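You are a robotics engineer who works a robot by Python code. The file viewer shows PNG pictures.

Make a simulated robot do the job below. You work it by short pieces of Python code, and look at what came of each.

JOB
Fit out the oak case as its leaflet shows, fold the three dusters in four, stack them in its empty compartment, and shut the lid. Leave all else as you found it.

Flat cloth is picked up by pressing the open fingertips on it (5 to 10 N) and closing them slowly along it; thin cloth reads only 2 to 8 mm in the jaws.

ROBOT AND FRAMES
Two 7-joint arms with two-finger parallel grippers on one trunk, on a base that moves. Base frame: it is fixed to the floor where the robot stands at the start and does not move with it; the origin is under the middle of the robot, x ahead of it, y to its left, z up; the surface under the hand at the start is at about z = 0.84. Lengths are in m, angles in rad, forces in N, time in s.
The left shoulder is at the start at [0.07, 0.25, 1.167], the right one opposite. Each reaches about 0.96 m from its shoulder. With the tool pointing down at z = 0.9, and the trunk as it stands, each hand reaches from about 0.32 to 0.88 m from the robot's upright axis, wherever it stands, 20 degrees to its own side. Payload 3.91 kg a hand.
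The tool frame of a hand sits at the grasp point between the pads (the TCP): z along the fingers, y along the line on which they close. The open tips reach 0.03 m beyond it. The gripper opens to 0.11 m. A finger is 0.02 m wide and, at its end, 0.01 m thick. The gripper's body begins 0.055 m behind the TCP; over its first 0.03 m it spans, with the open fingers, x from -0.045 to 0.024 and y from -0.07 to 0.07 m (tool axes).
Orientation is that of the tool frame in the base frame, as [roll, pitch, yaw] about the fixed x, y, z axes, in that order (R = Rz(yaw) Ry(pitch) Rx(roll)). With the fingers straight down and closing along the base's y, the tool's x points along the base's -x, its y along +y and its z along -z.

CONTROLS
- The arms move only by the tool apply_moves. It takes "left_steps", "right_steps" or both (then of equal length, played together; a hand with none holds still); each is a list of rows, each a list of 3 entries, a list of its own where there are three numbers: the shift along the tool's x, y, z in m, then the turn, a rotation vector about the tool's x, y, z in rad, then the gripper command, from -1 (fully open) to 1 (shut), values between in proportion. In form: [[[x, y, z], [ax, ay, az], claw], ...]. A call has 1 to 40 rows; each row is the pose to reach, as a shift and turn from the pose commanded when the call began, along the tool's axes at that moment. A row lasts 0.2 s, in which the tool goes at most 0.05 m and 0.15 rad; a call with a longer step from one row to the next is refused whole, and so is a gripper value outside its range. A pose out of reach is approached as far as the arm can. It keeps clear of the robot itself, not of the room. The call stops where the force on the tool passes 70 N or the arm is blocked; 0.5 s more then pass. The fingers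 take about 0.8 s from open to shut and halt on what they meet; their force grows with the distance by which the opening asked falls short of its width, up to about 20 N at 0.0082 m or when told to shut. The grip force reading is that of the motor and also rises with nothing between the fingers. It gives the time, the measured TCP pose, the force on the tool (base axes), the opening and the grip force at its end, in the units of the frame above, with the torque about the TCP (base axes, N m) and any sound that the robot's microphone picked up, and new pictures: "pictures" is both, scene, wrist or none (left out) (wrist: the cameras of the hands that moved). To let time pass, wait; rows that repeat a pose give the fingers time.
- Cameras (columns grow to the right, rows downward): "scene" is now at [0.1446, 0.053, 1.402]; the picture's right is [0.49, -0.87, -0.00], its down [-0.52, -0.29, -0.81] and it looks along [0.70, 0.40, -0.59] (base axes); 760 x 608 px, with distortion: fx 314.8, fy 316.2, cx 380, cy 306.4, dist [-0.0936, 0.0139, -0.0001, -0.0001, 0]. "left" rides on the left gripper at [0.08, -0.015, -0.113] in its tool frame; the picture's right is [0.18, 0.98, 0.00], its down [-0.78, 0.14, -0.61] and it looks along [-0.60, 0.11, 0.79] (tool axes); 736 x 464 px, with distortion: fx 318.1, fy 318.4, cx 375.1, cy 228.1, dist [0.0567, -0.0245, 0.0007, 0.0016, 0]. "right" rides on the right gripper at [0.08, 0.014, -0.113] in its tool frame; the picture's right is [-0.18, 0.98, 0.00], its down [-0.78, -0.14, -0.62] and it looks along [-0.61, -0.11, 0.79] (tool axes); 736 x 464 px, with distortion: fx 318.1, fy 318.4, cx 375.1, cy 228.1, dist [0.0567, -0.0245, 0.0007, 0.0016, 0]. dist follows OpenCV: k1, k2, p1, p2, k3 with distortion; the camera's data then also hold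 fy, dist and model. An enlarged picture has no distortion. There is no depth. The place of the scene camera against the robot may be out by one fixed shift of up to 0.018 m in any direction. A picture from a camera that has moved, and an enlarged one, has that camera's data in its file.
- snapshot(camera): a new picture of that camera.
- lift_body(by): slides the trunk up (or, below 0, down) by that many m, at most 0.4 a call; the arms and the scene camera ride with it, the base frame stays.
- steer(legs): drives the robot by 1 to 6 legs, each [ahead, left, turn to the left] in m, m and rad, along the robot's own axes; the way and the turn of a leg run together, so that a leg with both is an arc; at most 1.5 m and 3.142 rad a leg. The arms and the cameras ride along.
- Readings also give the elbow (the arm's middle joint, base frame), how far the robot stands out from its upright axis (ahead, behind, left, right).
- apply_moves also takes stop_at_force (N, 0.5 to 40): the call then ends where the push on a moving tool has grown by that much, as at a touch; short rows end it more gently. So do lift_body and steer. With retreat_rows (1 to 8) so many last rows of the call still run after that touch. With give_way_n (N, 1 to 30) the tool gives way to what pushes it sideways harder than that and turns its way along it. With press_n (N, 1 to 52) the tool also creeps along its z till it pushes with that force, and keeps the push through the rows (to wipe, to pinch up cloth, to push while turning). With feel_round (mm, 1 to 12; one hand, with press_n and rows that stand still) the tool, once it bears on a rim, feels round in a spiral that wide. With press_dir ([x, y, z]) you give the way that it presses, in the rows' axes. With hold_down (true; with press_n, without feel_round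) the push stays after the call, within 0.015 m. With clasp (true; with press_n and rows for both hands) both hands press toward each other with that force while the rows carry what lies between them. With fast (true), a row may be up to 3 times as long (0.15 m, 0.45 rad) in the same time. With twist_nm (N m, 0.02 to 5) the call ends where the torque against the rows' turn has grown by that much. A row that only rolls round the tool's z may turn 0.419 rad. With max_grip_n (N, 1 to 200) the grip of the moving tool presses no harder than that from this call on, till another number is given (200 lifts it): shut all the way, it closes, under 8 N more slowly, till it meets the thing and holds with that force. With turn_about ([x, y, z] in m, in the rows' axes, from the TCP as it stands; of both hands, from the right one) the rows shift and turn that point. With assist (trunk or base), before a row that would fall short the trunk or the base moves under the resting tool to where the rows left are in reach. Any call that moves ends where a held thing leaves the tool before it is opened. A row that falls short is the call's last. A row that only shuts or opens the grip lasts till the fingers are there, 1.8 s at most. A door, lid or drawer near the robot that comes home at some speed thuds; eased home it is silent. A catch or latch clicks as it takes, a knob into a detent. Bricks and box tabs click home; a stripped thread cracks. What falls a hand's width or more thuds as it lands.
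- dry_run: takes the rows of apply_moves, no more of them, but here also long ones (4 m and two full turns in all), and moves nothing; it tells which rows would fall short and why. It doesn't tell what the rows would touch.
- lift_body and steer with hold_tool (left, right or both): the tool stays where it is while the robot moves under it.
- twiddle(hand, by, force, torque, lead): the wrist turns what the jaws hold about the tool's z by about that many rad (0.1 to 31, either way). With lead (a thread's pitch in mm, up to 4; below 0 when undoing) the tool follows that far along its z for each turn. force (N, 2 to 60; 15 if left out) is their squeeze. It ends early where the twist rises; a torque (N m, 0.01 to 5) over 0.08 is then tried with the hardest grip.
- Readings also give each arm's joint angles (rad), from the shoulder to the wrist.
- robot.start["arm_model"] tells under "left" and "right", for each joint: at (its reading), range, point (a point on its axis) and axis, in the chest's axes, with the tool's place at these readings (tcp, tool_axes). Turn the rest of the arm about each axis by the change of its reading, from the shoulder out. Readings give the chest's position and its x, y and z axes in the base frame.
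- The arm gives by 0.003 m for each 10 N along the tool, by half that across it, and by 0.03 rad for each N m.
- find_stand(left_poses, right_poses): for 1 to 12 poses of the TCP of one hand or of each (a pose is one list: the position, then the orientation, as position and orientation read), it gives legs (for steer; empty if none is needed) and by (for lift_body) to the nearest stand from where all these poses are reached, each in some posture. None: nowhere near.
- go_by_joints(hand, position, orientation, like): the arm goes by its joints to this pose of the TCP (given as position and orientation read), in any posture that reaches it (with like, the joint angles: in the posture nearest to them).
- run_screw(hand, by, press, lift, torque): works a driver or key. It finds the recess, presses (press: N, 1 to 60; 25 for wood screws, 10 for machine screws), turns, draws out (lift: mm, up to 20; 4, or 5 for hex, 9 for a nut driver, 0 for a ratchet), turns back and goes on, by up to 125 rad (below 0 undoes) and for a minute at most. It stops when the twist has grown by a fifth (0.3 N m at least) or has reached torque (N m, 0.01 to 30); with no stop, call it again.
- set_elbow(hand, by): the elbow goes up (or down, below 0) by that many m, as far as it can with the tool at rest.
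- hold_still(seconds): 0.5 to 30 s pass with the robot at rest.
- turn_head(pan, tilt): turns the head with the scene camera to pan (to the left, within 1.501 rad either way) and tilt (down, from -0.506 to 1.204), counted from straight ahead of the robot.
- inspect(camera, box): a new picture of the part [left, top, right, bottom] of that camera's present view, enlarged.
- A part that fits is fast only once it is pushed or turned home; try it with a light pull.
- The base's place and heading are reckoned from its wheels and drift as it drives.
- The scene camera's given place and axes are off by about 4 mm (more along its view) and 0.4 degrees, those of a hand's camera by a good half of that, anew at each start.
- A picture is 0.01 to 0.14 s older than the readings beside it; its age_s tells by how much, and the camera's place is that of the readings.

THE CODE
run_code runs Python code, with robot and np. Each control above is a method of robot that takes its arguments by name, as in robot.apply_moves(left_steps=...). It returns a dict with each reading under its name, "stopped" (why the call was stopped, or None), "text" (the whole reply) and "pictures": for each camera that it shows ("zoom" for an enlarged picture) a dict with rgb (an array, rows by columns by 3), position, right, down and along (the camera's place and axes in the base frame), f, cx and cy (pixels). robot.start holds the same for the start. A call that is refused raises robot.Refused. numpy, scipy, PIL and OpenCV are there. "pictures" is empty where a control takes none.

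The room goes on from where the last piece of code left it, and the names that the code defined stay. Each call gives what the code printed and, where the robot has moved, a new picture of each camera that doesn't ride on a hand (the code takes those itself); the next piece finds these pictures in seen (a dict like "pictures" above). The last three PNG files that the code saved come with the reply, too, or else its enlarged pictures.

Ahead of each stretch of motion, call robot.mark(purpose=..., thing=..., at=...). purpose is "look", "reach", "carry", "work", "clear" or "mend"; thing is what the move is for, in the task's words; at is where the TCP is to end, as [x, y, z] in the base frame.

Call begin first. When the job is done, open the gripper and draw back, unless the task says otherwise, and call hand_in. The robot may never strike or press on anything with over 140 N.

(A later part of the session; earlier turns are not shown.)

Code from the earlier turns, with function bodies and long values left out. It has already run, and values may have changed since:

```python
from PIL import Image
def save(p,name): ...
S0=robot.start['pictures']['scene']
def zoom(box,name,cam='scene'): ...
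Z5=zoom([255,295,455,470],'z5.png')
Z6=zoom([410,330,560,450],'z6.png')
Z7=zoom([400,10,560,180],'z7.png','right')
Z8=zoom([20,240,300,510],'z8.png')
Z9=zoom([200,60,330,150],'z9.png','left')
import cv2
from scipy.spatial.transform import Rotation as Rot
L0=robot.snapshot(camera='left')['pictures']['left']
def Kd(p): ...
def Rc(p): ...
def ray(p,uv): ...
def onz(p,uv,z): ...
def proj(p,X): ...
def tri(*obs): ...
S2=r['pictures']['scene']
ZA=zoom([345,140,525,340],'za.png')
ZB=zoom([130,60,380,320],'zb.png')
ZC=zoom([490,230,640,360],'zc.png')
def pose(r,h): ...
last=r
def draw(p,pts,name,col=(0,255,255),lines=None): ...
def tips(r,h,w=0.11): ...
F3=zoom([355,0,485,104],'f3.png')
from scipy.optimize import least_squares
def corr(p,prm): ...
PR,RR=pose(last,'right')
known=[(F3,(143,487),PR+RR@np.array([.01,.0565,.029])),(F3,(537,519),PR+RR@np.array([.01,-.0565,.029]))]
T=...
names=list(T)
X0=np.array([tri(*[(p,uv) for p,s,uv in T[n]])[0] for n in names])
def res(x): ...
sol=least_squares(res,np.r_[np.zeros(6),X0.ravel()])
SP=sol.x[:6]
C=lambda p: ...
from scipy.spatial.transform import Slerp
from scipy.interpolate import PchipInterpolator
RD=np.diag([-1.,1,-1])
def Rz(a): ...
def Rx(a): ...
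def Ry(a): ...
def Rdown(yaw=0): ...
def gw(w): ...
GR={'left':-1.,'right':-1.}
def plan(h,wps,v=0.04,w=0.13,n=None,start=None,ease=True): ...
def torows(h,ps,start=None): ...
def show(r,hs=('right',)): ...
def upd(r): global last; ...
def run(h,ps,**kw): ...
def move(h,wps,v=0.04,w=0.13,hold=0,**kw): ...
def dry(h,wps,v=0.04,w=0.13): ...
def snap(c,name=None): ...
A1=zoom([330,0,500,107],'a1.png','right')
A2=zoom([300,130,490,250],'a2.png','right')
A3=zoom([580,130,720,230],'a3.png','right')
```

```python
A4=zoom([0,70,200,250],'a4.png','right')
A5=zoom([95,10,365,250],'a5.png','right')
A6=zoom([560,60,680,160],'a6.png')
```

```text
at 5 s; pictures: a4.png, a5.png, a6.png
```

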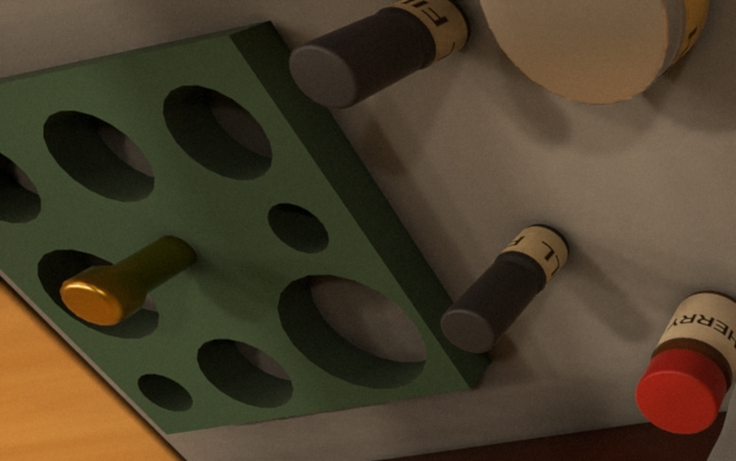

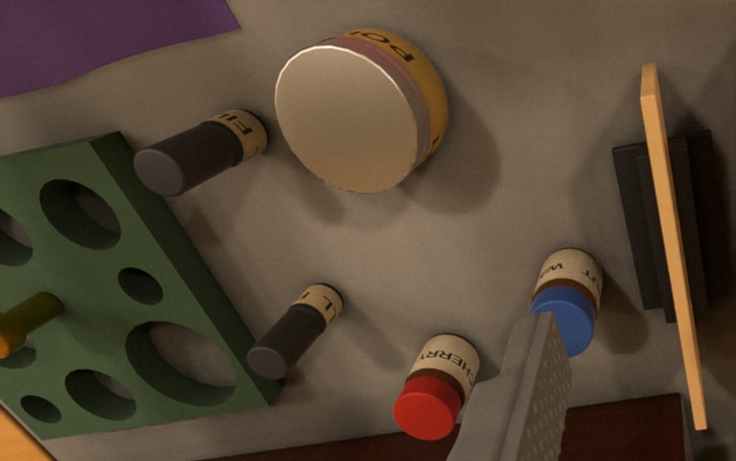

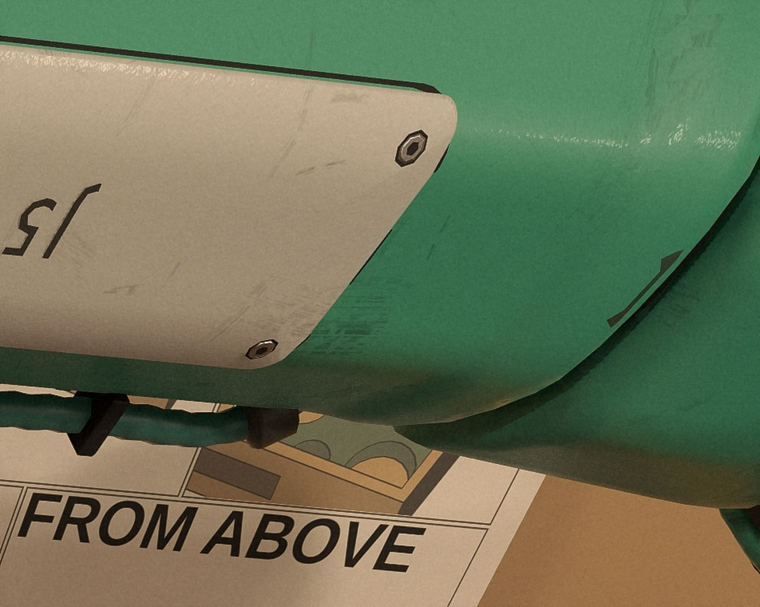

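```python
# groups: 's' scene, else per-view hand groups
T={
'yel':[(Z5,'s',(141,59)),(ZA,'s',(208,93)),(Z7,'R0',(268,347))],
'ora':[(Z5,'s',(131,146)),(ZA,'s',(186,170)),(Z7,'R0',(265,151))],
'lidR':[(Z8,'s',(611,57)),(ZB,'s',(641,119)),(Z7,'R0',(456,322))],
'railL':[(Z8,'s',(449,297)),(ZB,'s',(436,370)),(Z9,'L0',(300,271)),(A3,'R1',(421,269))],
'railR':[(Z8,'s',(464,295)),(ZB,'s',(449,371)),(Z9,'L0',(249,262)),(A3,'R1',(354,278))],
'BL':[(Z8,'s',(222,307)),(ZB,'s',(246,321)),(L0,'L0',(388,152)),(S0,'s',(309,331))],
'BR':[(Z8,'s',(658,239)),(ZB,'s',(640,363)),(L0,'L0',(76,97))],
'FR':[(Z8,'s',(646,426)),(ZB,'s',(602,537)),(A1,'R1',(510,125))],
'FRin':[(Z8,'s',(636,416)),(ZB,'s',(590,525)),(Z5,'s',(70,502)),(ZA,'s',(93,435)),(A1,'R1',(576,188))],
'FRb':[(Z8,'s',(671,468)),(ZB,'s',(611,583)),(Z5,'s',(133,596)),(ZA,'s',(120,517)),(A1,'R1',(438,69))],
'stand':[(Z5,'s',(222,167)),(ZA,'s',(259,216)),(Z7,'R0',(105,62)),(A2,'R1',(363,326))],
'sheet':[(Z5,'s',(232,138)),(ZA,'s',(274,189)),(Z7,'R0',(92,121))],
'blue':[(Z5,'s',(323,293)),(ZA,'s',(320,344)),(A2,'R1',(128,201))],
'red':[(Z5,'s',(466,211)),(ZA,'s',(462,311)),(A4,'R1',(678,402))],
'stickA':[(Z5,'s',(589,261)),(ZA,'s',(565,381)),(A4,'R1',(467,331))],
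'stickB':[(Z5,'s',(629,418)),(ZA,'s',(556,517)),(A4,'R1',(323,76))],
'tin':[(Z5,'s',(479,470)),(ZA,'s',(414,516)),(A5,'R1',(346,119))],
'divFar':[(Z5,'s',(200,208)),(ZA,'s',(235,240)),(A2,'R1',(403,399))],
'divNear':[(Z5,'s',(204,484)),(ZA,'s',(198,452)),(A1,'R1',(203,259))],
'divNearB':[(Z5,'s',(230,545)),(ZA,'s',(198,508)),(A1,'R1',(204,186))],
'insFL':[(Z6,'s',(112,148)),(ZC,'s',(148,146)),(A4,'R1',(472,389))],
'insFR':[(Z6,'s',(454,90)),(ZC,'s',(527,190)),(A4,'R1',(168,434))],
'insNL':[(Z6,'s',(247,488)),(ZC,'s',(168,472)),(A4,'R1',(230,35))],
'insNLb':[(Z6,'s',(241,516)),(ZC,'s',(146,491)),(A4,'R1',(270,22))],
'knob':[(Z6,'s',(397,224)),(ZC,'s',(418,290)),(A4,'R1',(86,303))],
'vL':[(Z5,'s',(601,569)),(S2,'s',(474,346)),(A5,'R1',(241,29))],
}
def BA(T,known=[],sig_h=(0.002,0.003)):
    names=list(T); groups=sorted({g for n in names for _,g,_ in T[n]})
    gi={g:i for i,g in enumerate(groups)};G=len(groups)
    X0=np.array([tri(*[(p,uv) for p,s,uv in T[n]])[0] for n in names])
    pre=[[(np.array(p['position'],float),Rc(p),Rc(p).T@ray(p,uv)[1],gi[g]) for p,g,uv in T[n]] for n in names]
    def res(x):
        prm=x[:6*G].reshape(G,6);X=x[6*G:].reshape(-1,3);o=[]
        dR=Rot.from_rotvec(prm[:,3:]).as_matrix()
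        for obs,Xi in zip(pre,X):
            for o_,R_,vc,g in obs:
                o+=list(np.cross(Xi-o_-prm[g,:3],R_@dR[g]@vc)/0.0007)
        for p,uv,Xk in known:
            oo,v=ray(corr(p,prm[gi['s']]),uv); o+=list(np.cross(Xk-oo,v)/0.003)
        for g in groups:
            s=(0.012,0.005) if g=='s' else sig_h
            o+=list(prm[gi[g],:3]/s[0])+list(prm[gi[g],3:]/s[1])
        return np.array(o)
    sol=least_squares(res,np.r_[np.zeros(6*G),X0.ravel()])
    prm={g:sol.x[6*gi[g]:6*gi[g]+6] for g in groups}
    X=dict(zip(names,sol.x[6*G:].reshape(-1,3)))
    print('rms',np.sqrt(np.mean(sol.fun**2)))
    for g in groups: print(g,prm[g])
    for n in names: print(n,X[n],tri(*[(corr(p,prm[g]),uv) for p,g,uv in T[n]])[1])
    return prm,X
prm,X=BA(T,known)
SP=prm['s']
```

```text
rms 2.6925301318446713
L0 [ 0.0083 -0.0015  0.001  -0.0081 -0.0024  0.0021]
R0 [-0.0169 -0.0007  0.0009  0.0129 -0.0041 -0.0012]
R1 [ 0.0074 -0.0009 -0.003  -0.0002 -0.0056  0.0001]
s [ 0.0227 -0.0036  0.001  -0.0022  0.0057  0.0023]
yel [0.6621 0.0816 0.9394] [2.3, 1.8, 0.5]
ora [0.592  0.0854 0.9387] [1.9, 1.7, 0.2]
lidR [0.5867 0.091  1.12  ] [1.9, 2.0, 0.6]
railL [0.5543 0.2857 0.909 ] [0.8, 3.5, 0.2, 4.5]
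railR [0.5542 0.2733 0.9091] [1.2, 3.1, 0.2, 4.4]
BL [0.5709 0.4668 0.9216] [1.0, 1.5, 1.3, 1.8]
BR [0.5613 0.0961 0.9349] [0.3, 0.7, 0.5]
FR [0.3917 0.0994 0.9236] [1.2, 1.4, 0.3]
FRin [0.4033 0.1102 0.9188] [0.4, 0.2, 0.4, 0.3, 0.3]
FRb [0.3912 0.0992 0.8401] [0.7, 1.8, 2.2, 0.6, 0.7]
stand [0.5524 0.037  0.9363] [13.4, 6.8, 3.4, 23.0]
sheet [0.5696 0.0283 0.9549] [3.4, 2.5, 1.1]
blue [ 0.4998 -0.0112  0.901 ] [0.8, 1.7, 1.1]
red [ 0.5337 -0.0963  0.9074] [0.6, 2.3, 1.7]
stickA [ 0.4821 -0.1538  0.9166] [0.7, 1.1, 1.7]
stickB [ 0.3926 -0.1471  0.9153] [0.4, 1.1, 1.1]
tin [ 0.3914 -0.074   0.8954] [0.4, 0.4, 0.5]
divFar [0.5566 0.0495 0.9216] [1.1, 2.1, 3.2]
divNear [0.4018 0.0509 0.9168] [1.3, 0.3, 1.1]
divNearB [0.402  0.0508 0.846 ] [0.8, 0.7, 0.7]
insFL [ 0.5371 -0.2119  0.8659] [1.3, 0.5, 1.7]
insFR [ 0.5358 -0.3716  0.8669] [0.9, 0.6, 0.3]
insNL [ 0.382  -0.2104  0.866 ] [0.7, 0.8, 0.3]
insNLb [ 0.3824 -0.2118  0.8435] [0.5, 0.3, 0.8]
knob [ 0.4488 -0.2886  0.912 ] [0.3, 0.3, 0.6]
vL [ 0.3547 -0.1295  0.8407] [1.3, 1.1, 0.4]
at 5 s; pictures: none, as the robot has not moved
```

```python
T['stand']=T['stand'][:3]
T['standB']=[(Z5,'s',(243,242)),(ZA,'s',(257,286)),(A2,'R1',(363,326))]
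prm,X=BA(T,known)
SP=prm['s']
```

```text
rms 0.6981282869843725
L0 [ 0.0023  0.0002  0.0005 -0.0021 -0.0005  0.0004]
R0 [ 0.0014  0.0002  0.0009 -0.0014 -0.0002 -0.0006]
R1 [-0.0044 -0.0015 -0.0028  0.0023 -0.0035 -0.0063]
s [ 0.0054 -0.0066  0.0069  0.003   0.0039  0.0044]
yel [0.7032 0.0889 0.9001] [1.5, 1.4, 0.2]
ora [0.6239 0.0929 0.9003] [0.9, 1.0, 0.3]
lidR [0.6153 0.0985 1.1022] [0.4, 0.4, 0.3]
railL [0.545  0.2882 0.9088] [0.6, 1.7, 0.6, 0.5]
railR [0.545  0.2757 0.9087] [0.4, 1.2, 0.5, 0.5]
BL [0.5584 0.4679 0.928 ] [1.4, 1.2, 0.9, 0.7]
BR [0.5552 0.0965 0.9328] [0.4, 0.3, 0.5]
FR [0.3783 0.098  0.9279] [1.1, 1.3, 0.2]
FRin [0.3896 0.1086 0.9241] [0.6, 0.5, 0.6, 0.6, 0.3]
FRb [0.3779 0.0978 0.845 ] [0.5, 1.5, 2.0, 0.7, 0.5]
stand [0.5824 0.037  0.9104] [2.1, 1.8, 0.4]
sheet [0.5985 0.0293 0.9184] [1.1, 0.9, 0.3]
blue [ 0.4899 -0.0129  0.9004] [1.7, 0.8, 0.9]
red [ 0.5278 -0.1005  0.9023] [1.4, 1.2, 0.4]
stickA [ 0.4749 -0.1593  0.9118] [0.5, 0.6, 0.4]
stickB [ 0.3826 -0.1521  0.9116] [0.7, 0.8, 0.3]
tin [ 0.3807 -0.077   0.8932] [0.4, 0.5, 0.5]
divFar [0.5492 0.0489 0.9192] [0.2, 0.7, 0.6]
divNear [0.3892 0.0497 0.9196] [0.9, 0.4, 0.5]
divNearB [0.3891 0.0495 0.8495] [0.6, 0.7, 0.2]
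insFL [ 0.5319 -0.2191  0.8592] [0.7, 0.6, 0.3]
insFR [ 0.5314 -0.3838  0.8592] [0.5, 0.8, 0.3]
insNL [ 0.3719 -0.2165  0.8614] [0.9, 0.9, 0.2]
insNLb [ 0.3723 -0.2177  0.8389] [0.2, 0.1, 0.3]
knob [ 0.4412 -0.2979  0.9065] [0.2, 0.2, 0.1]
vL [ 0.3435 -0.1334  0.8376] [1.1, 1.3, 0.3]
standB [0.5875 0.0355 0.8317] [0.4, 0.4, 0.5]
at 5 s; pictures: none, as the robot has not moved
```

```python
robot.mark(purpose='reach',thing='divider',at=[0.453,0.0505,0.917])
r=move('right',[((0.451,0.0505,0.98),Rdown(0),gw(0.035)),((0.453,0.0505,0.917),Rdown(0),gw(0.03))])
R2=snap('right','r2.png')
B1=zoom([330,0,530,126],'b1.png','right')
B2=zoom([300,200,500,326],'b2.png','right')
```

```text
right t 6.6 P [0.4536 0.0508 0.9165] rotv(deg,vs down) [-0.04  0.4   0.32] F [0.0, 0.0, -0.2] T [-0.01, -0.02, 0.01] w 0.0299 gf 0.0
   q [1.468, 0.227, -1.623, 1.876, -1.686, 1.529, -1.492] elbow [0.4621, -0.321, 1.1259]
    ["right joints allow a turn about the tool's z of: [4.538, -1.396]"]
at 7 s; pictures: scene, r2.png, b1.png, b2.png
```

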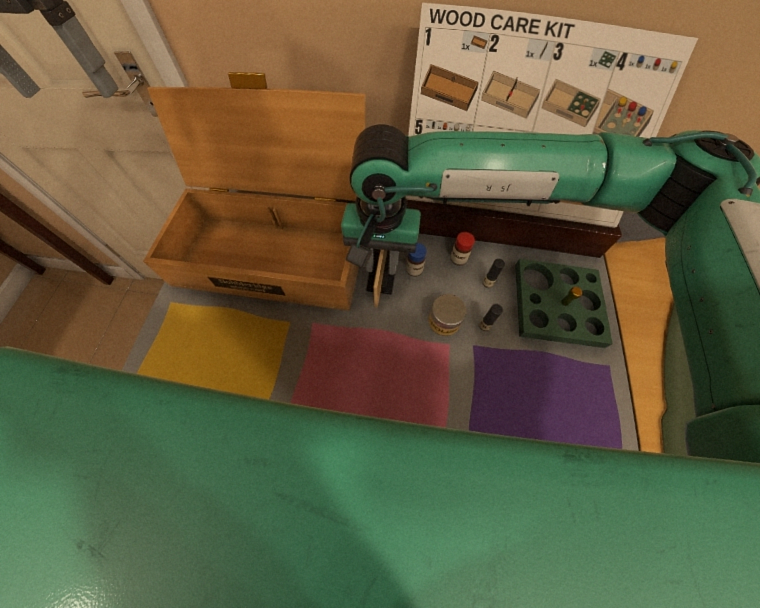

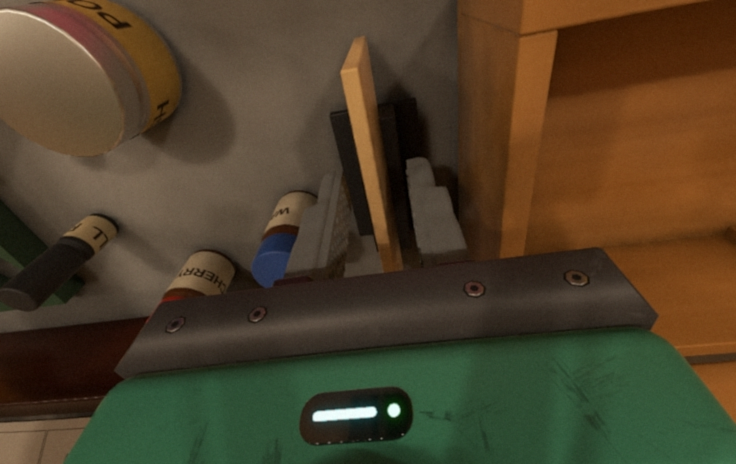

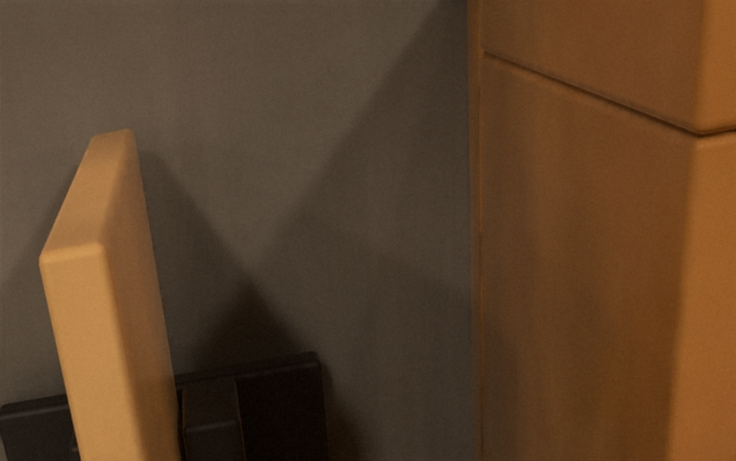

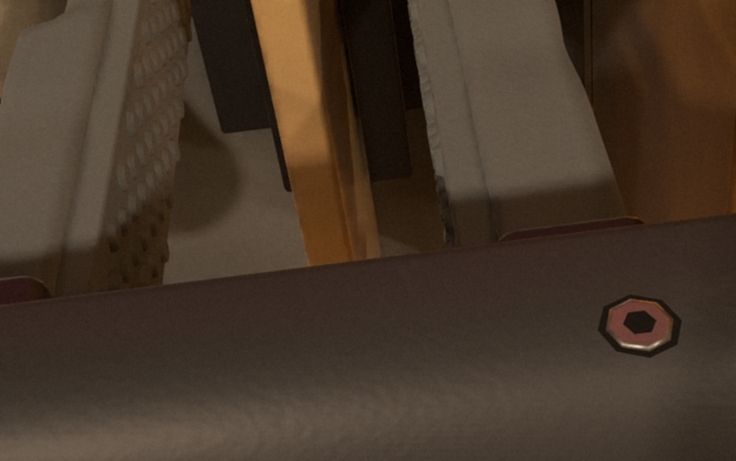

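```python
B3=zoom([480,0,600,76],'b3.png','right')
B4=zoom([575,35,705,145],'b4.png')
print('near top',tri((A1,(203,259)),(B1,(72,254))))
print('near bot',tri((A1,(204,186)),(B1,(111,131))))
print('FRin',tri((A1,(576,188)),(R2,(557,30))))
print('seam',tri((A1,(512,196)),(B1,(697,133))))
for z in (0.92,0.922,0.924):
    print(z,onz(B1,(41,257),z),onz(B1,(104,250),z),onz(B2,(308,265),z),onz(B2,(352,261),z),onz(A2,(392,400),z),onz(A2,(414,398),z))
```

```text
near top (array([0.3947, 0.0522, 0.9214]), [0.2, 0.2])
near bot (array([0.3935, 0.053 , 0.8586]), [0.3, 0.3])
FRin (array([0.3947, 0.1118, 0.9252]), [0.4, 0.4])
seam (array([0.3938, 0.1017, 0.9264]), [0.3, 0.3])
0.92 [0.3945 0.0493 0.92  ] [0.3949 0.0548 0.92  ] [0.4858 0.0483 0.92  ] [0.486  0.0542 0.92  ] [0.5569 0.0479 0.92  ] [0.5573 0.0538 0.92  ]
0.922 [0.3941 0.0496 0.922 ] [0.3945 0.055  0.922 ] [0.4838 0.0485 0.922 ] [0.484  0.0544 0.922 ] [0.5553 0.048  0.922 ] [0.5557 0.0538 0.922 ]
0.924 [0.3937 0.0499 0.924 ] [0.3941 0.0551 0.924 ] [0.4817 0.0488 0.924 ] [0.482  0.0545 0.924 ] [0.5537 0.0481 0.924 ] [0.5541 0.0539 0.924 ]
at 7 s; pictures: b3.png, b4.png
```

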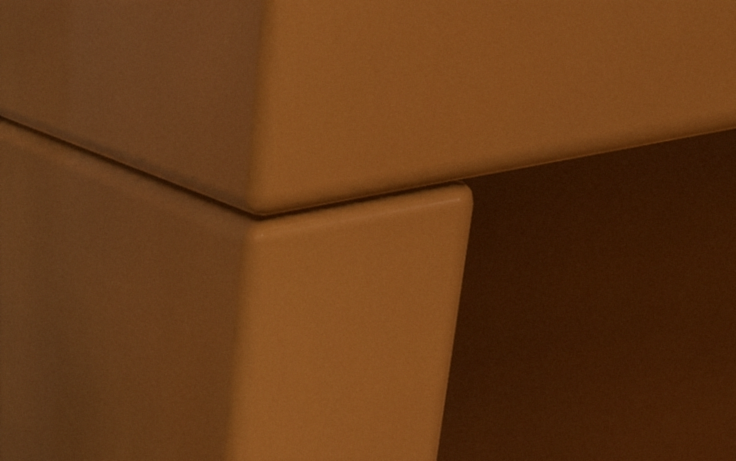

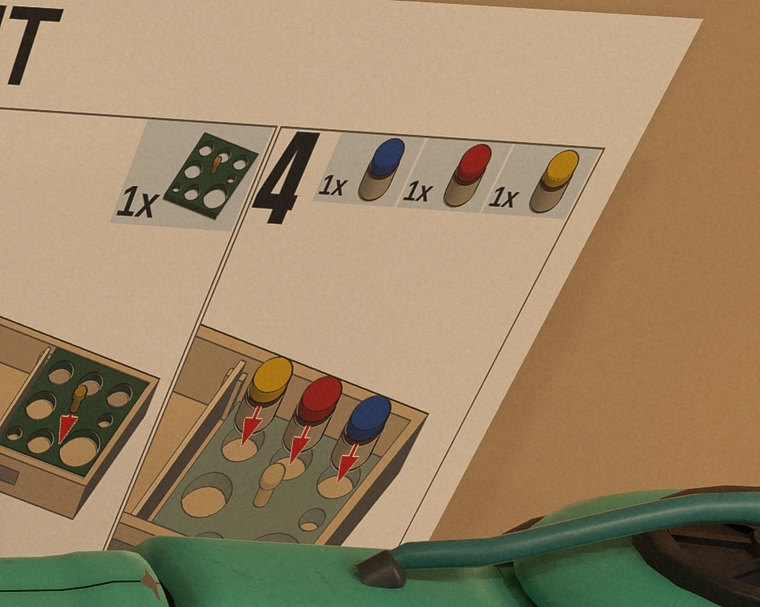

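```python
Rg=Rdown(np.radians(-0.3))
r=run('right',[(np.array([0.4536,0.0514,0.9165]),Rg,1.)]*3)
R3=snap('right')
robot.mark(purpose='carry',thing='divider',at=[0.454,0.283,0.917])
r=move('right',[((0.4536,0.0514,0.955),Rg,1.),((0.450,0.056,1.012),Rg,1.),((0.445,0.11,1.025),Rg,1.),((0.447,0.24,1.02),Rdown(0),1.),((0.453,0.283,1.005),Rdown(0),1.)],v=0.035,hold=1)
R4=snap('right','r4.png')
C1=zoom([300,0,460,101],'c1.png','right')
C2=zoom([320,170,480,271],'c2.png','right')
```

```text
right t 7.2 P [0.4531 0.0518 0.9166] rotv(deg,vs down) [ 0.02 -0.29 -0.61] F [0.1, 0.2, -0.4] T [-0.03, 0.02, 0.0] w 0.0054 gf 20.0
   q [1.47, 0.225, -1.625, 1.881, -1.696, 1.527, -1.47] elbow [0.4621, -0.32, 1.127]
    ["right joints allow a turn about the tool's z of: [4.538, -1.396]"]
right t 10.1 P [0.4527 0.2822 1.0058] rotv(deg,vs down) [0.09 0.11 0.38] F [0.4, 0.4, -0.9] T [-0.05, 0.04, 0.01] w 0.0054 gf 19.6
   q [1.628, -0.358, -1.531, 1.23, -1.527, 1.602, -1.557] elbow [0.4369, -0.0909, 1.1841]
    ["right joints allow a turn about the tool's z of: [4.538, -1.396]"]
at 10 s; pictures: scene, r4.png, c1.png, c2.png
```

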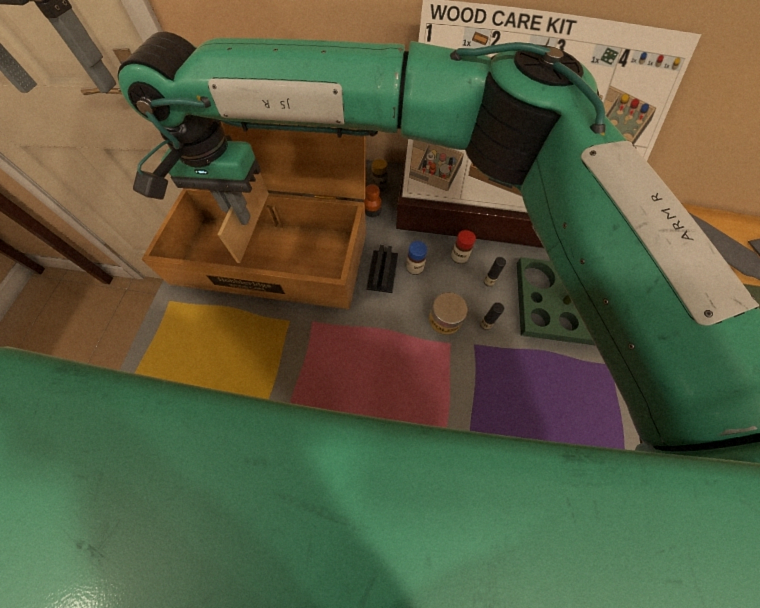

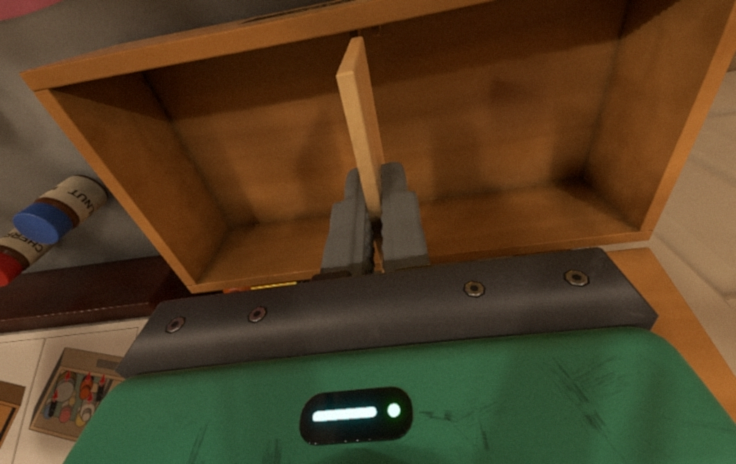

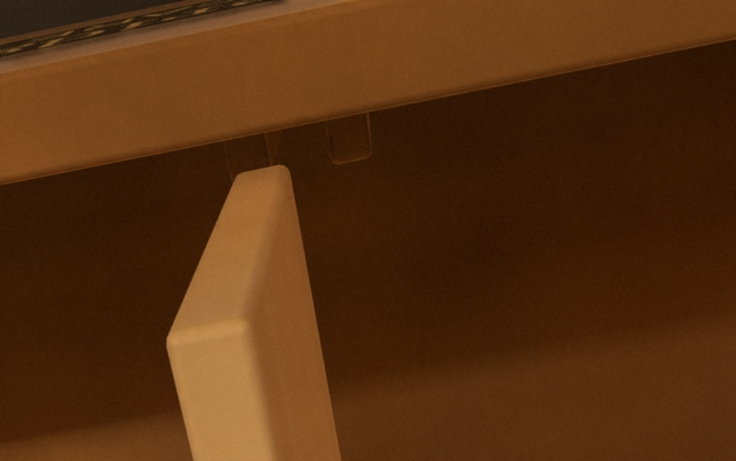

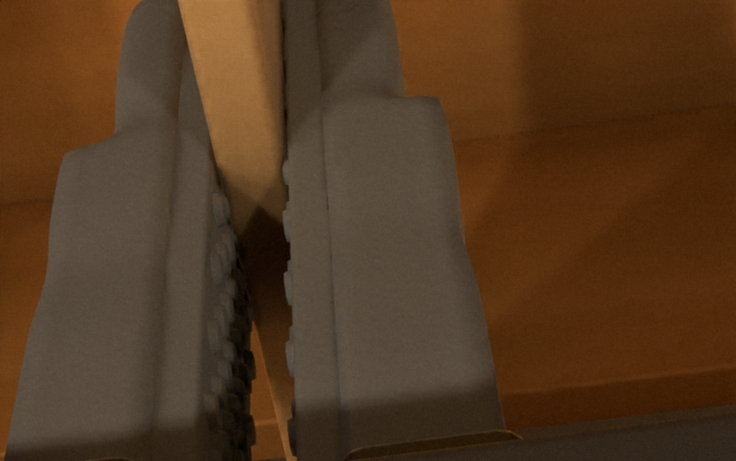

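```python
C3=zoom([0,50,120,126],'c3.png','right')
C4=zoom([150,240,270,316],'c4.png','right')
C5=zoom([590,190,710,266],'c5.png','right')
```

```text
at 10 s; pictures: c3.png, c4.png, c5.png
```

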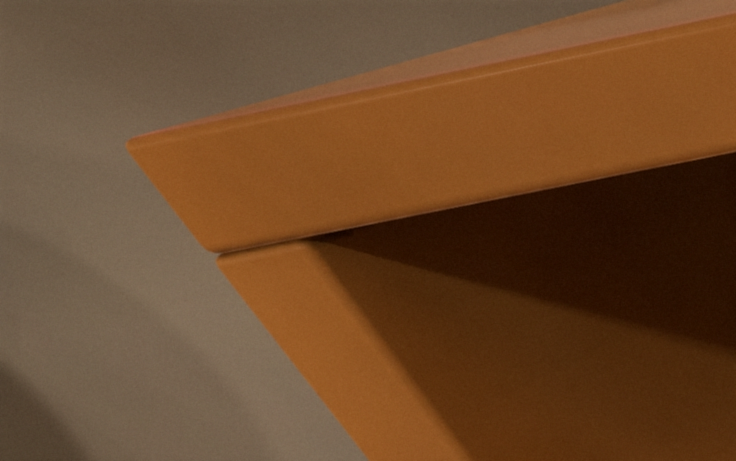

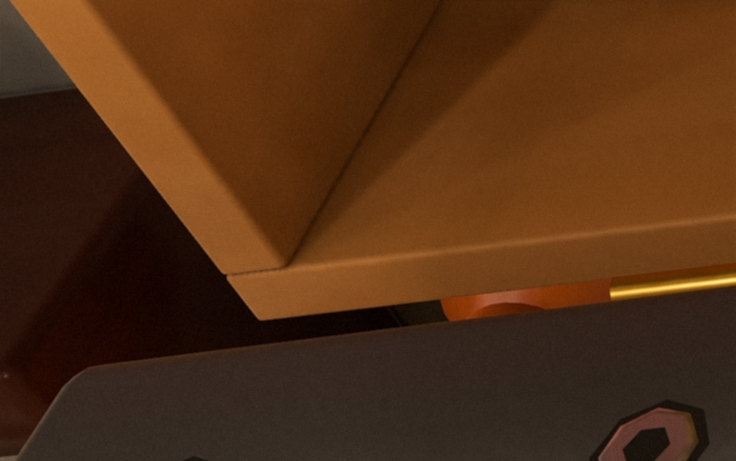

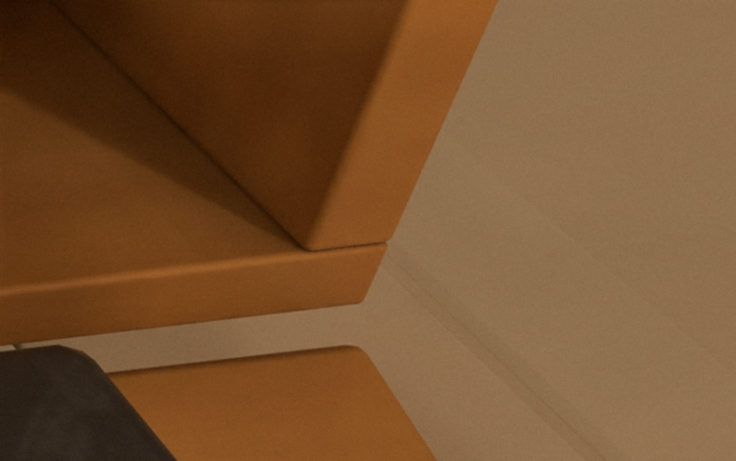

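```python
print('FRin tri',tri((A1,(576,188)),(B3,(471,182)),(C3,(306,238))))
print('FR tri',tri((A1,(510,125)),(C3,(125,143))))
for z in (0.924,0.927):
    print('z',z)
    for n,p,uv in [('FRin',C3,(306,238)),('FRout',C3,(125,143)),('BRin',C4,(288,266)),('BRout',C4,(259,320)),('BLin',C5,(307,250)),('BLout',C5,(362,304)),('f1',C1,(0,184)),('f2',C1,(736,40)),('f3',C3,(736,152))]:
        print('  ',n,onz(p,uv,z))
for z in (0.906,0.91):
    print('rails',z,[onz(C1,uv,z) for uv in [(226,142),(267,133),(270,160),(328,122),(332,163),(371,157),(369,113)]])
P,R=pose(last,'right')
# divider features in the tool frame, taking its mid-plane y=0
def ony(p,uv,P,R,y=0):
    o,v=ray(p,uv); o=R.T@(o-P); v=R.T@v; return o+v*(y-o[1])/v[1]
def tooltz(p,uv,P,R,z):
    o,v=ray(p,uv); o=R.T@(o-P); v=R.T@v; return o+v*(z-o[2])/v[2]
for uv,z in [((167,338),-0.005),((248,325),-0.005),((234,175),0.065),((288,164),0.065)]:
    t=tooltz(C1,uv,P,R,z); print(t,P+R@t)
for uv in [(180,0),(216,170),(279,0),(280,150),(250,320),(288,461)]:
    t=tooltz(C2,uv,P,R,-0.005); print(t,P+R@t)
```

```text
FRin tri (array([0.3925, 0.1101, 0.9306]), [1.6, 0.9, 2.1])
FR tri (array([0.3821, 0.1011, 0.9313]), [1.6, 1.6])
z 0.924
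   FRin [0.391  0.1039 0.924 ]
   FRout [0.3808 0.0939 0.924 ]
   BRin [0.5565 0.1032 0.924 ]
   BRout [0.5668 0.0928 0.924 ]
   BLin [0.5604 0.4677 0.924 ]
   BLout [0.5712 0.4775 0.924 ]
   f1 [0.3918 0.2518 0.924 ]
   f2 [0.3926 0.3358 0.924 ]
   f3 [0.3913 0.1489 0.924 ]
z 0.927
   FRin [0.3908 0.1068 0.927 ]
   FRout [0.3807 0.097  0.927 ]
   BRin [0.5537 0.1061 0.927 ]
   BRout [0.5638 0.0959 0.927 ]
   BLin [0.5575 0.465  0.927 ]
   BLout [0.5681 0.4747 0.927 ]
   f1 [0.3915 0.2525 0.927 ]
   f2 [0.3923 0.3352 0.927 ]
   f3 [0.391  0.1512 0.927 ]
rails 0.906 [array([0.3941, 0.2769, 0.906 ]), array([0.394 , 0.2821, 0.906 ]), array([0.3969, 0.2819, 0.906 ]), array([0.3942, 0.2898, 0.906 ]), array([0.3986, 0.2895, 0.906 ]), array([0.3988, 0.2944, 0.906 ]), array([0.3941, 0.2949, 0.906 ])]
rails 0.91 [array([0.3937, 0.2773, 0.91  ]), array([0.3936, 0.2824, 0.91  ]), array([0.3965, 0.2822, 0.91  ]), array([0.3938, 0.2899, 0.91  ]), array([0.3981, 0.2896, 0.91  ]), array([0.3983, 0.2944, 0.91  ]), array([0.3937, 0.2949, 0.91  ])]
[ 0.0587 -0.0023 -0.005 ] [0.394  0.2795 1.0109]
[ 0.0585  0.0033 -0.005 ] [0.3941 0.2851 1.0109]
[ 0.059  -0.0018  0.065 ] [0.3936 0.2801 0.9409]
[0.0589 0.004  0.065 ] [0.3936 0.2859 0.9409]
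[ 0.0254 -0.0023 -0.005 ] [0.4273 0.2797 1.0108]
[ 0.0082 -0.0027 -0.005 ] [0.4445 0.2794 1.0108]
[ 0.024   0.0058 -0.005 ] [0.4287 0.2878 1.0109]
[ 0.0093  0.0033 -0.005 ] [0.4434 0.2855 1.0108]
[-0.0097 -0.0029 -0.005 ] [0.4625 0.2793 1.0108]
[-0.0297 -0.0025 -0.005 ] [0.4824 0.2799 1.0107]
at 10 s; pictures: none, as the robot has not moved
```

```python
CMD={'right':Rot.from_rotvec(np.radians([-0.01,0,0.2])).as_matrix()@RD,'left':pose(last,'left')[1]}
def torows(h,ps,start=None):
    P0,Rm=pose(last,h); R0_=CMD[h]
    return [[(R0_.T@(p-P0)).tolist(),Rot.from_matrix(R0_.T@R).as_rotvec().tolist(),float(g)] for p,R,g in ps]
def after(h,ps,r,kw):
    GR[h]=ps[-1][2]
    Rm=pose(last,h)[1]
    if r.get('stopped') or 'give_way_n' in kw or Rot.from_matrix(Rm.T@ps[-1][1]).magnitude()>0.02: CMD[h]=Rm
    else: CMD[h]=ps[-1][1]
def run(h,ps,**kw):
    r=robot.apply_moves(**{h+'_steps':torows(h,ps)},**kw); upd(r); after(h,ps,r,kw); show(last,(h,)); return r
Rc_=Rdown(np.radians(-0.4))
r=move('right',[((0.4525,0.2844,1.0),Rc_,1.),((0.4525,0.2844,0.981),Rc_,1.)],v=0.01,hold=1,stop_at_force=4)
R5=snap('right')
D1=zoom([300,0,460,101],'d1.png','right')
D2=zoom([220,160,330,280],'d2.png')
```

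```text
right t 11.6 P [0.4524 0.2851 0.9802] rotv(deg,vs down) [-0.02  0.17 -0.09] F [-1.2, 0.1, 0.6] T [-0.01, 0.0, 0.0] w 0.0054 gf 20.4
   q [1.593, -0.367, -1.566, 1.223, -1.548, 1.573, -1.55] elbow [0.4361, -0.0879, 1.1701]
    ["right joints allow a turn about the tool's z of: [4.538, -1.396]"]
at 12 s; pictures: scene, d1.png, d2.png
```

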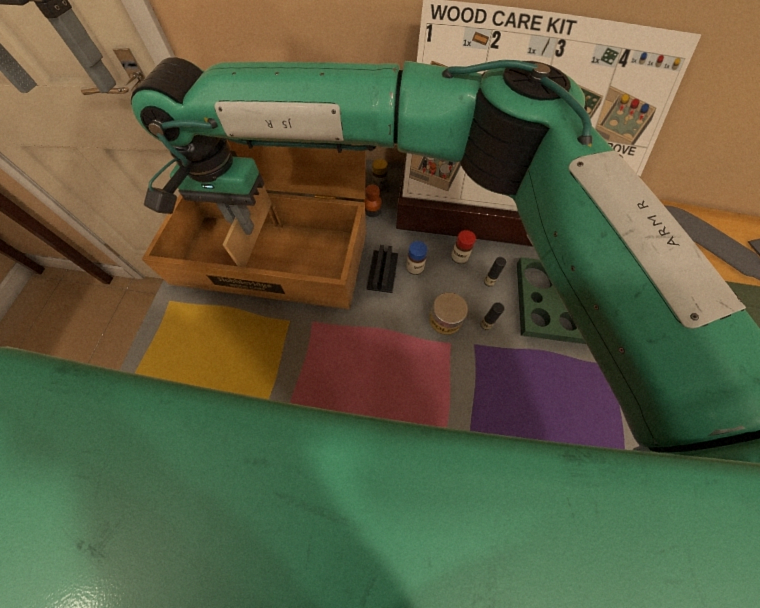

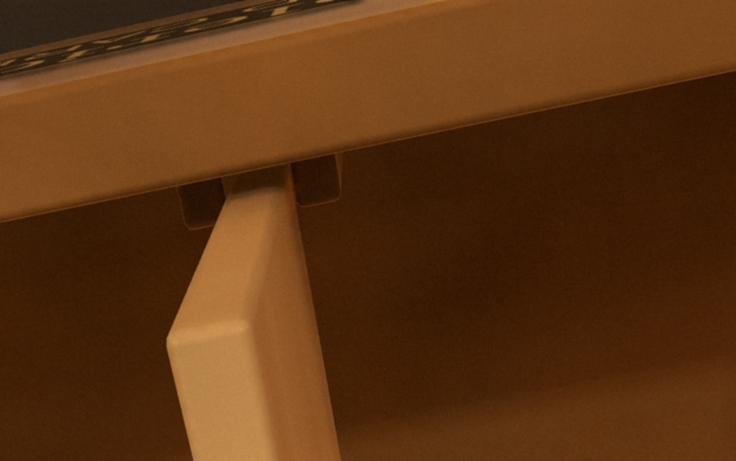

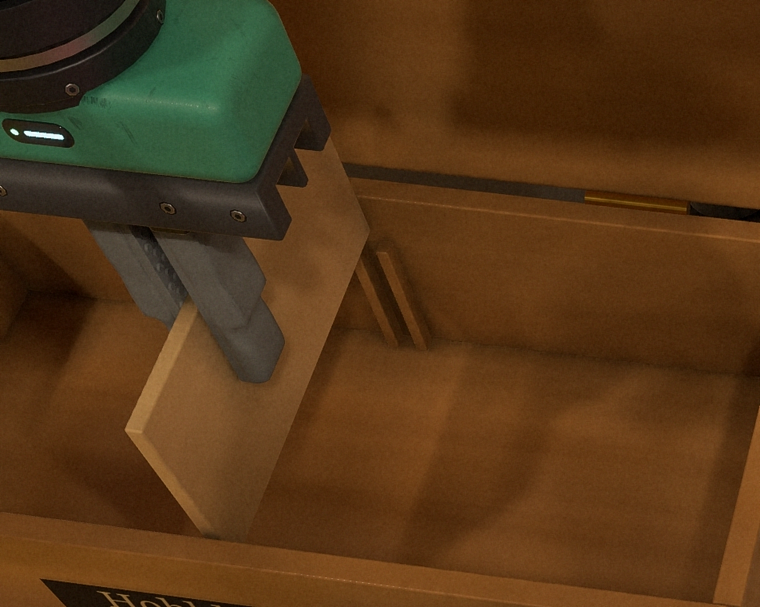

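```python
D3=zoom([250,180,300,230],'d3.png')
im=D3['rgb'].astype(float); im=np.clip((im/ np.percentile(im,99.5))**0.8*255,0,255).astype(np.uint8); Image.fromarray(im).save('d3.png')
print(D3['f'])
```

```text
3611.3
at 12 s; pictures: d3.png
```

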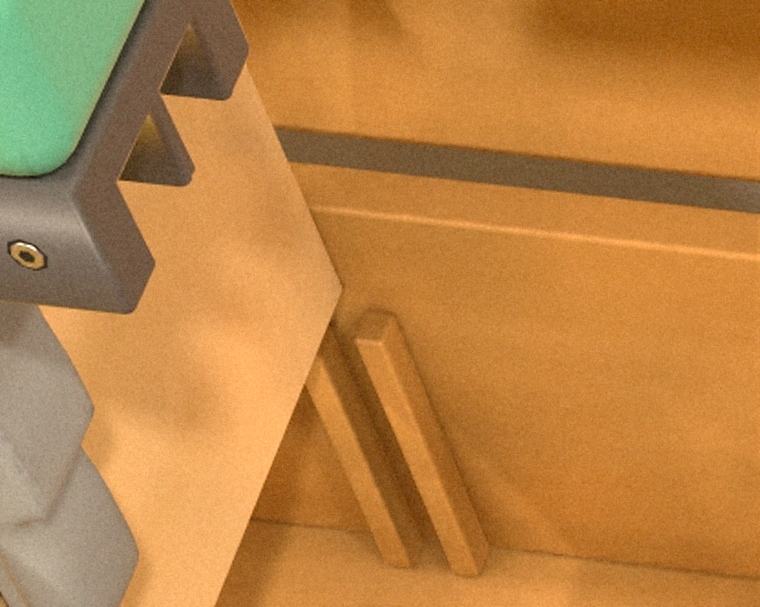

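```python
r=move('right',[((0.4525,0.2846,0.974),Rc_,1.),((0.4525,0.2846,0.908),Rc_,1.)],v=0.012,stop_at_force=6)
R6=snap('right','r6.png')
D4=zoom([220,160,360,300],'d4.png')
```

```text
right t 15.0 P [0.4527 0.2845 0.9186] rotv(deg,vs down) [-0.02  0.29 -0.21] F [0.0, 0.9, 0.6] T [-0.01, 0.08, -0.02] w 0.0054 gf 20.4
   q [1.511, -0.367, -1.649, 1.215, -1.602, 1.496, -1.553] elbow [0.435, -0.0882, 1.1379]
STOPPED stopped in row 8 (right hand): the force on the tool changed by as much as was asked; the commanded pose now lies on the row's line, as far along as the tool got
    ["right joints allow a turn about the tool's z of: [4.538, -1.396]", "stopped in row 8 (right hand): the force on the tool changed by as much as was asked; the commanded pose now lies on the row's line, as far along as the tool got"]
at 15 s; pictures: scene, r6.png, d4.png
```

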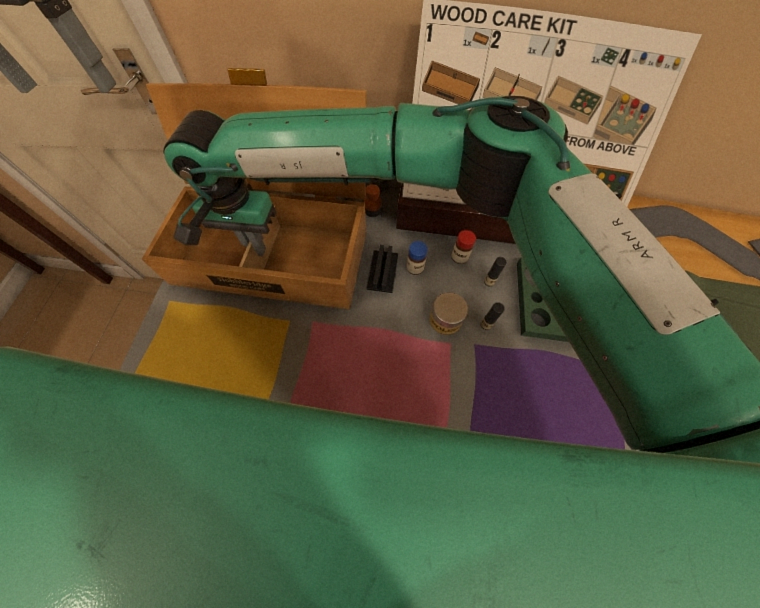

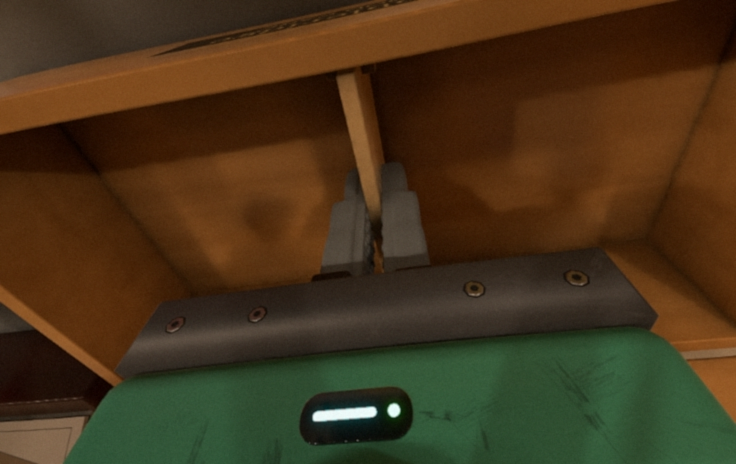

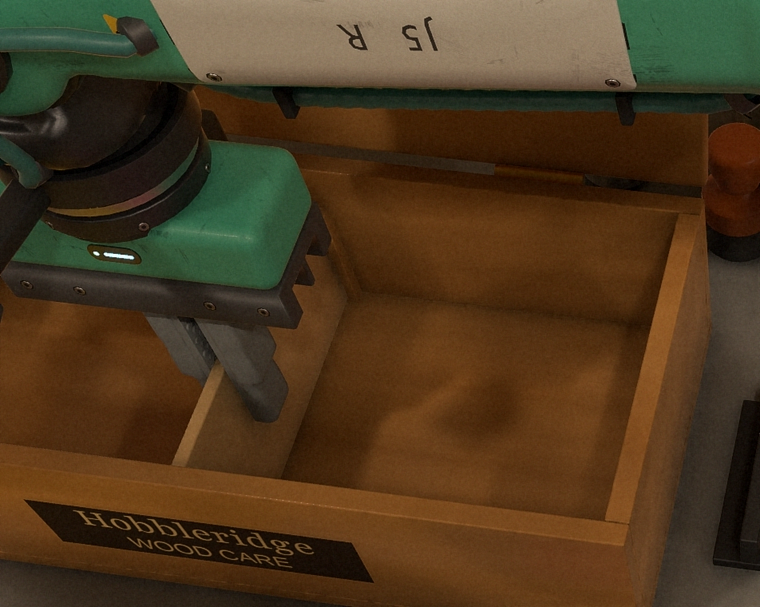

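```python
def after(h,ps,r,kw):
    GR[h]=ps[-1][2]
    Rm=pose(last,h)[1]
    if 'give_way_n' in kw: CMD[h]=Rm
    elif Rot.from_matrix(Rm.T@ps[-1][1]).magnitude()>0.03: CMD[h]=Rm
    else: CMD[h]=ps[-1][1]
CMD['right']=Rc_
def here(h='right'): return pose(last,h)[0]
def grip(h,g,n=1,**kw):
    rows=[[[0,0,0],[0,0,0],float(g)]]*n
    r=robot.apply_moves(**{h+'_steps':rows},**kw); upd(r); GR[h]=g; show(last,(h,)); return r
robot.mark(purpose='clear',thing='divider',at=[0.4527,0.2845,0.98])
grip('right',gw(0.035))
robot.mark(purpose='reach',thing='insert',at=[0.445,-0.298,1.0])
d=np.radians
wps=[((0.4527,0.2845,0.975),Rdown(d(-2)),gw(0.035)),((0.45,0.22,1.02),Rdown(d(-25)),gw(0.04)),((0.44,0.0,1.04),Rdown(d(-90)),gw(0.05)),((0.445,-0.2,1.03),Rdown(d(-150)),gw(0.05)),((0.447,-0.298,1.0),Rdown(d(-180)),gw(0.05))]
dry('right',wps,v=0.045,w=0.14)
```

```text
right t 15.6 P [0.4528 0.2843 0.9185] rotv(deg,vs down) [ 0.09 -0.23 -0.21] F [0.1, 0.3, -0.2] T [-0.03, 0.02, -0.01] w 0.0354 gf 0.1
   q [1.513, -0.367, -1.651, 1.222, -1.607, 1.492, -1.548] elbow [0.436, -0.088, 1.139]
    ["right joints allow a turn about the tool's z of: [4.538, -1.396]"]
every row is in reach
at 16 s; pictures: scene
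```

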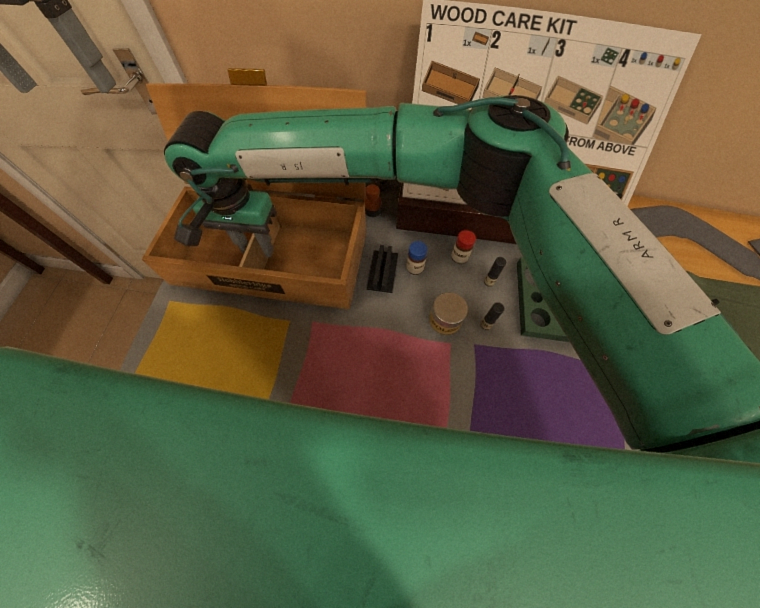

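```python
r=move('right',wps,v=0.045,w=0.14)
R7=snap('right','r7.png')
E1=zoom([200,0,600,252],'e1.png','right')
```

```text
right t 21.7 P [ 0.4466 -0.2977  0.9989] rotv(deg,vs down) [  -0.18    0.32 -179.77] F [-0.2, 0.0, 0.5] T [0.01, -0.03, -0.01] w 0.0502 gf 0.0
   q [1.665, 1.169, -1.599, 2.224, -1.504, 1.592, 1.051] elbow [0.244, -0.611, 1.18]
    ["right joints allow a turn about the tool's z of: [1.92, -4.014]"]
at 22 s; pictures: scene, r7.png, e1.png
```

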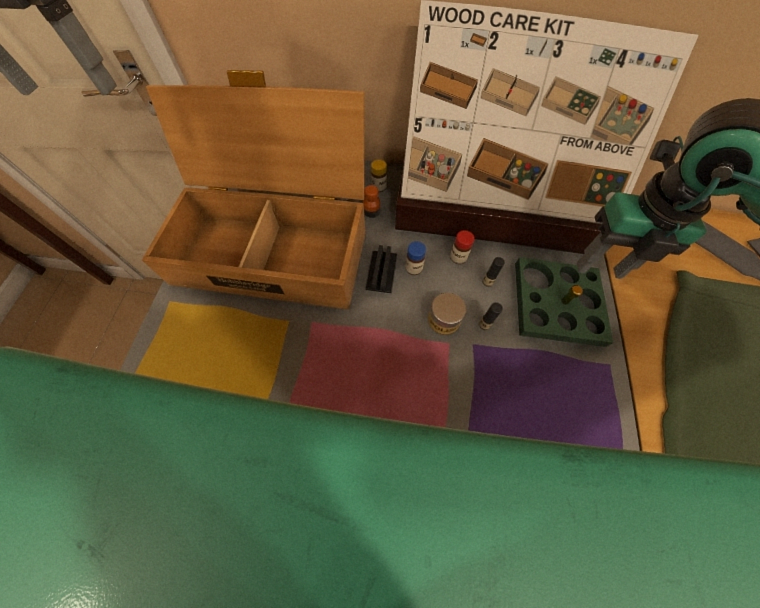

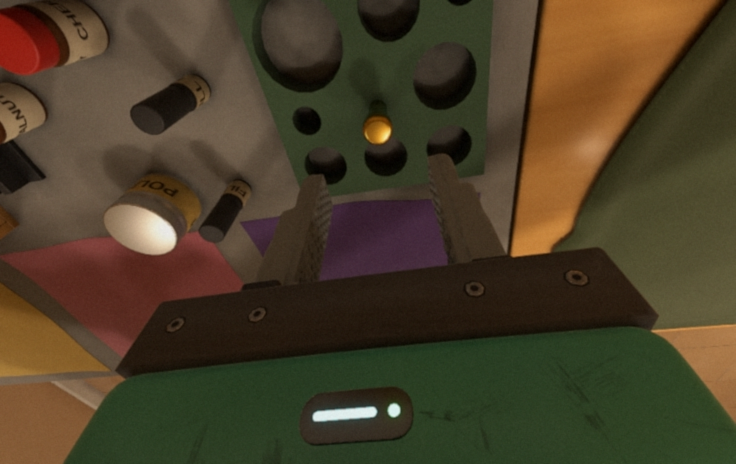

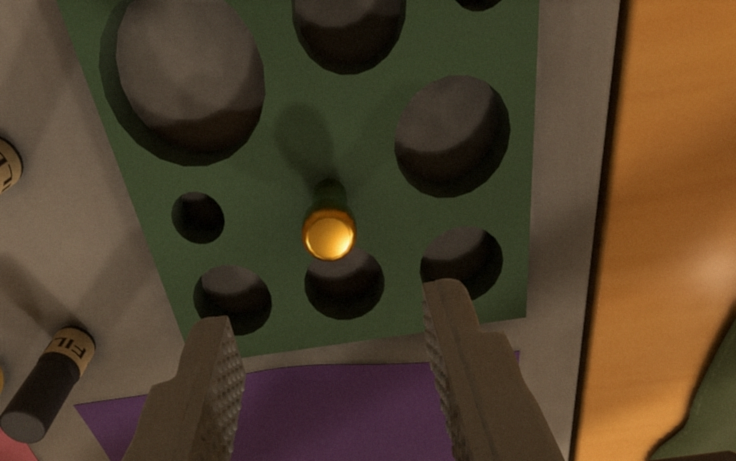

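```python
def ortho(p,z,xr,yr,res=0.00025,name=None,grid=0.02,gain=True,pts=None):
    # picture with +x up and +y to the left
    xs=np.arange(xr[1],xr[0],-res);ys=np.arange(yr[1],yr[0],-res)
    Y,X_=np.meshgrid(ys,xs)
    W=np.stack([X_.ravel(),Y.ravel(),np.full(X_.size,z)],1)
    K,dd=Kd(p);Xc=(W-np.array(p['position']))@Rc(p)
    a=Xc[:,0]/Xc[:,2];b=Xc[:,1]/Xc[:,2];r2=a*a+b*b
    k=1+dd[0]*r2+dd[1]*r2*r2+dd[4]*r2**3
    u=K[0,0]*(a*k+2*dd[2]*a*b+dd[3]*(r2+2*a*a))+K[0,2];v=K[1,1]*(b*k+dd[2]*(r2+2*b*b)+2*dd[3]*a*b)+K[1,2]
    bad=(Xc[:,2]<=0)|(r2>3.0);u[bad]=-1;v[bad]=-1
    im=cv2.remap(p['rgb'],u.reshape(X_.shape).astype('f4'),v.reshape(X_.shape).astype('f4'),cv2.INTER_CUBIC)
    raw=im.copy()
    if gain: im=np.clip((im/max(np.percentile(im,99),1))**0.8*255,0,255).astype(np.uint8)
    if grid:
        ov=im.copy()
        for x in np.arange(np.ceil(xr[0]/grid)*grid,xr[1],grid):
            j=int(round((xr[1]-x)/res));cv2.line(ov,(0,j),(im.shape[1],j),(0,255,255),1);cv2.putText(im,'%.2f'%x,(2,j-2),0,0.4,(255,255,255),1);cv2.putText(ov,'%.2f'%x,(2,j-2),0,0.4,(255,255,255),1)
        for y in np.arange(np.ceil(yr[0]/grid)*grid,yr[1],grid):
            j=int(round((yr[1]-y)/res));cv2.line(ov,(j,0),(j,im.shape[0]),(0,255,255),1);cv2.putText(im,'%.2f'%y,(j+2,12),0,0.4,(255,255,255),1);cv2.putText(ov,'%.2f'%y,(j+2,12),0,0.4,(255,255,255),1)
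        im=cv2.addWeighted(im,0.75,ov,0.25,0)
    if pts is not None:
        for q in pts:
            cv2.circle(im,(int(round((yr[1]-q[1])/res*16)),int(round((xr[1]-q[0])/res*16))),int((q[2] if len(q)>2 else 0.001)/res*16),(255,0,255),1,cv2.LINE_AA,4)
    if name: Image.fromarray(im).save(name)
    return raw
print('knob',tri((E1,(329,235)),(A4,(86,303))),tri((E1,(329,235)),(C(ZC),(418,290)),(C(Z6),(397,224))))
print('insNR',tri((E1,(526,317)),(C(ZC),(598,529)),(C(Z6),(653,408))))
print('stickB',tri((E1,(24,427)),(A4,(323,76))))
o1=ortho(E1,0.86,(0.36,0.545),(-0.395,-0.205),name='o1.png')
o2=ortho(C(ZC),0.86,(0.36,0.545),(-0.395,-0.205),name='o2.png')
```

```text
knob (array([ 0.447 , -0.3   ,  0.9037]), [0.1, 0.1]) (array([ 0.4451, -0.3008,  0.9006]), [1.3, 1.0, 0.5])
insNR (array([ 0.3727, -0.3837,  0.8573]), [0.1, 0.6, 0.7])
stickB (array([ 0.3877, -0.1525,  0.9097]), [0.4, 0.4])
at 22 s; pictures: o1.png, o2.png
```

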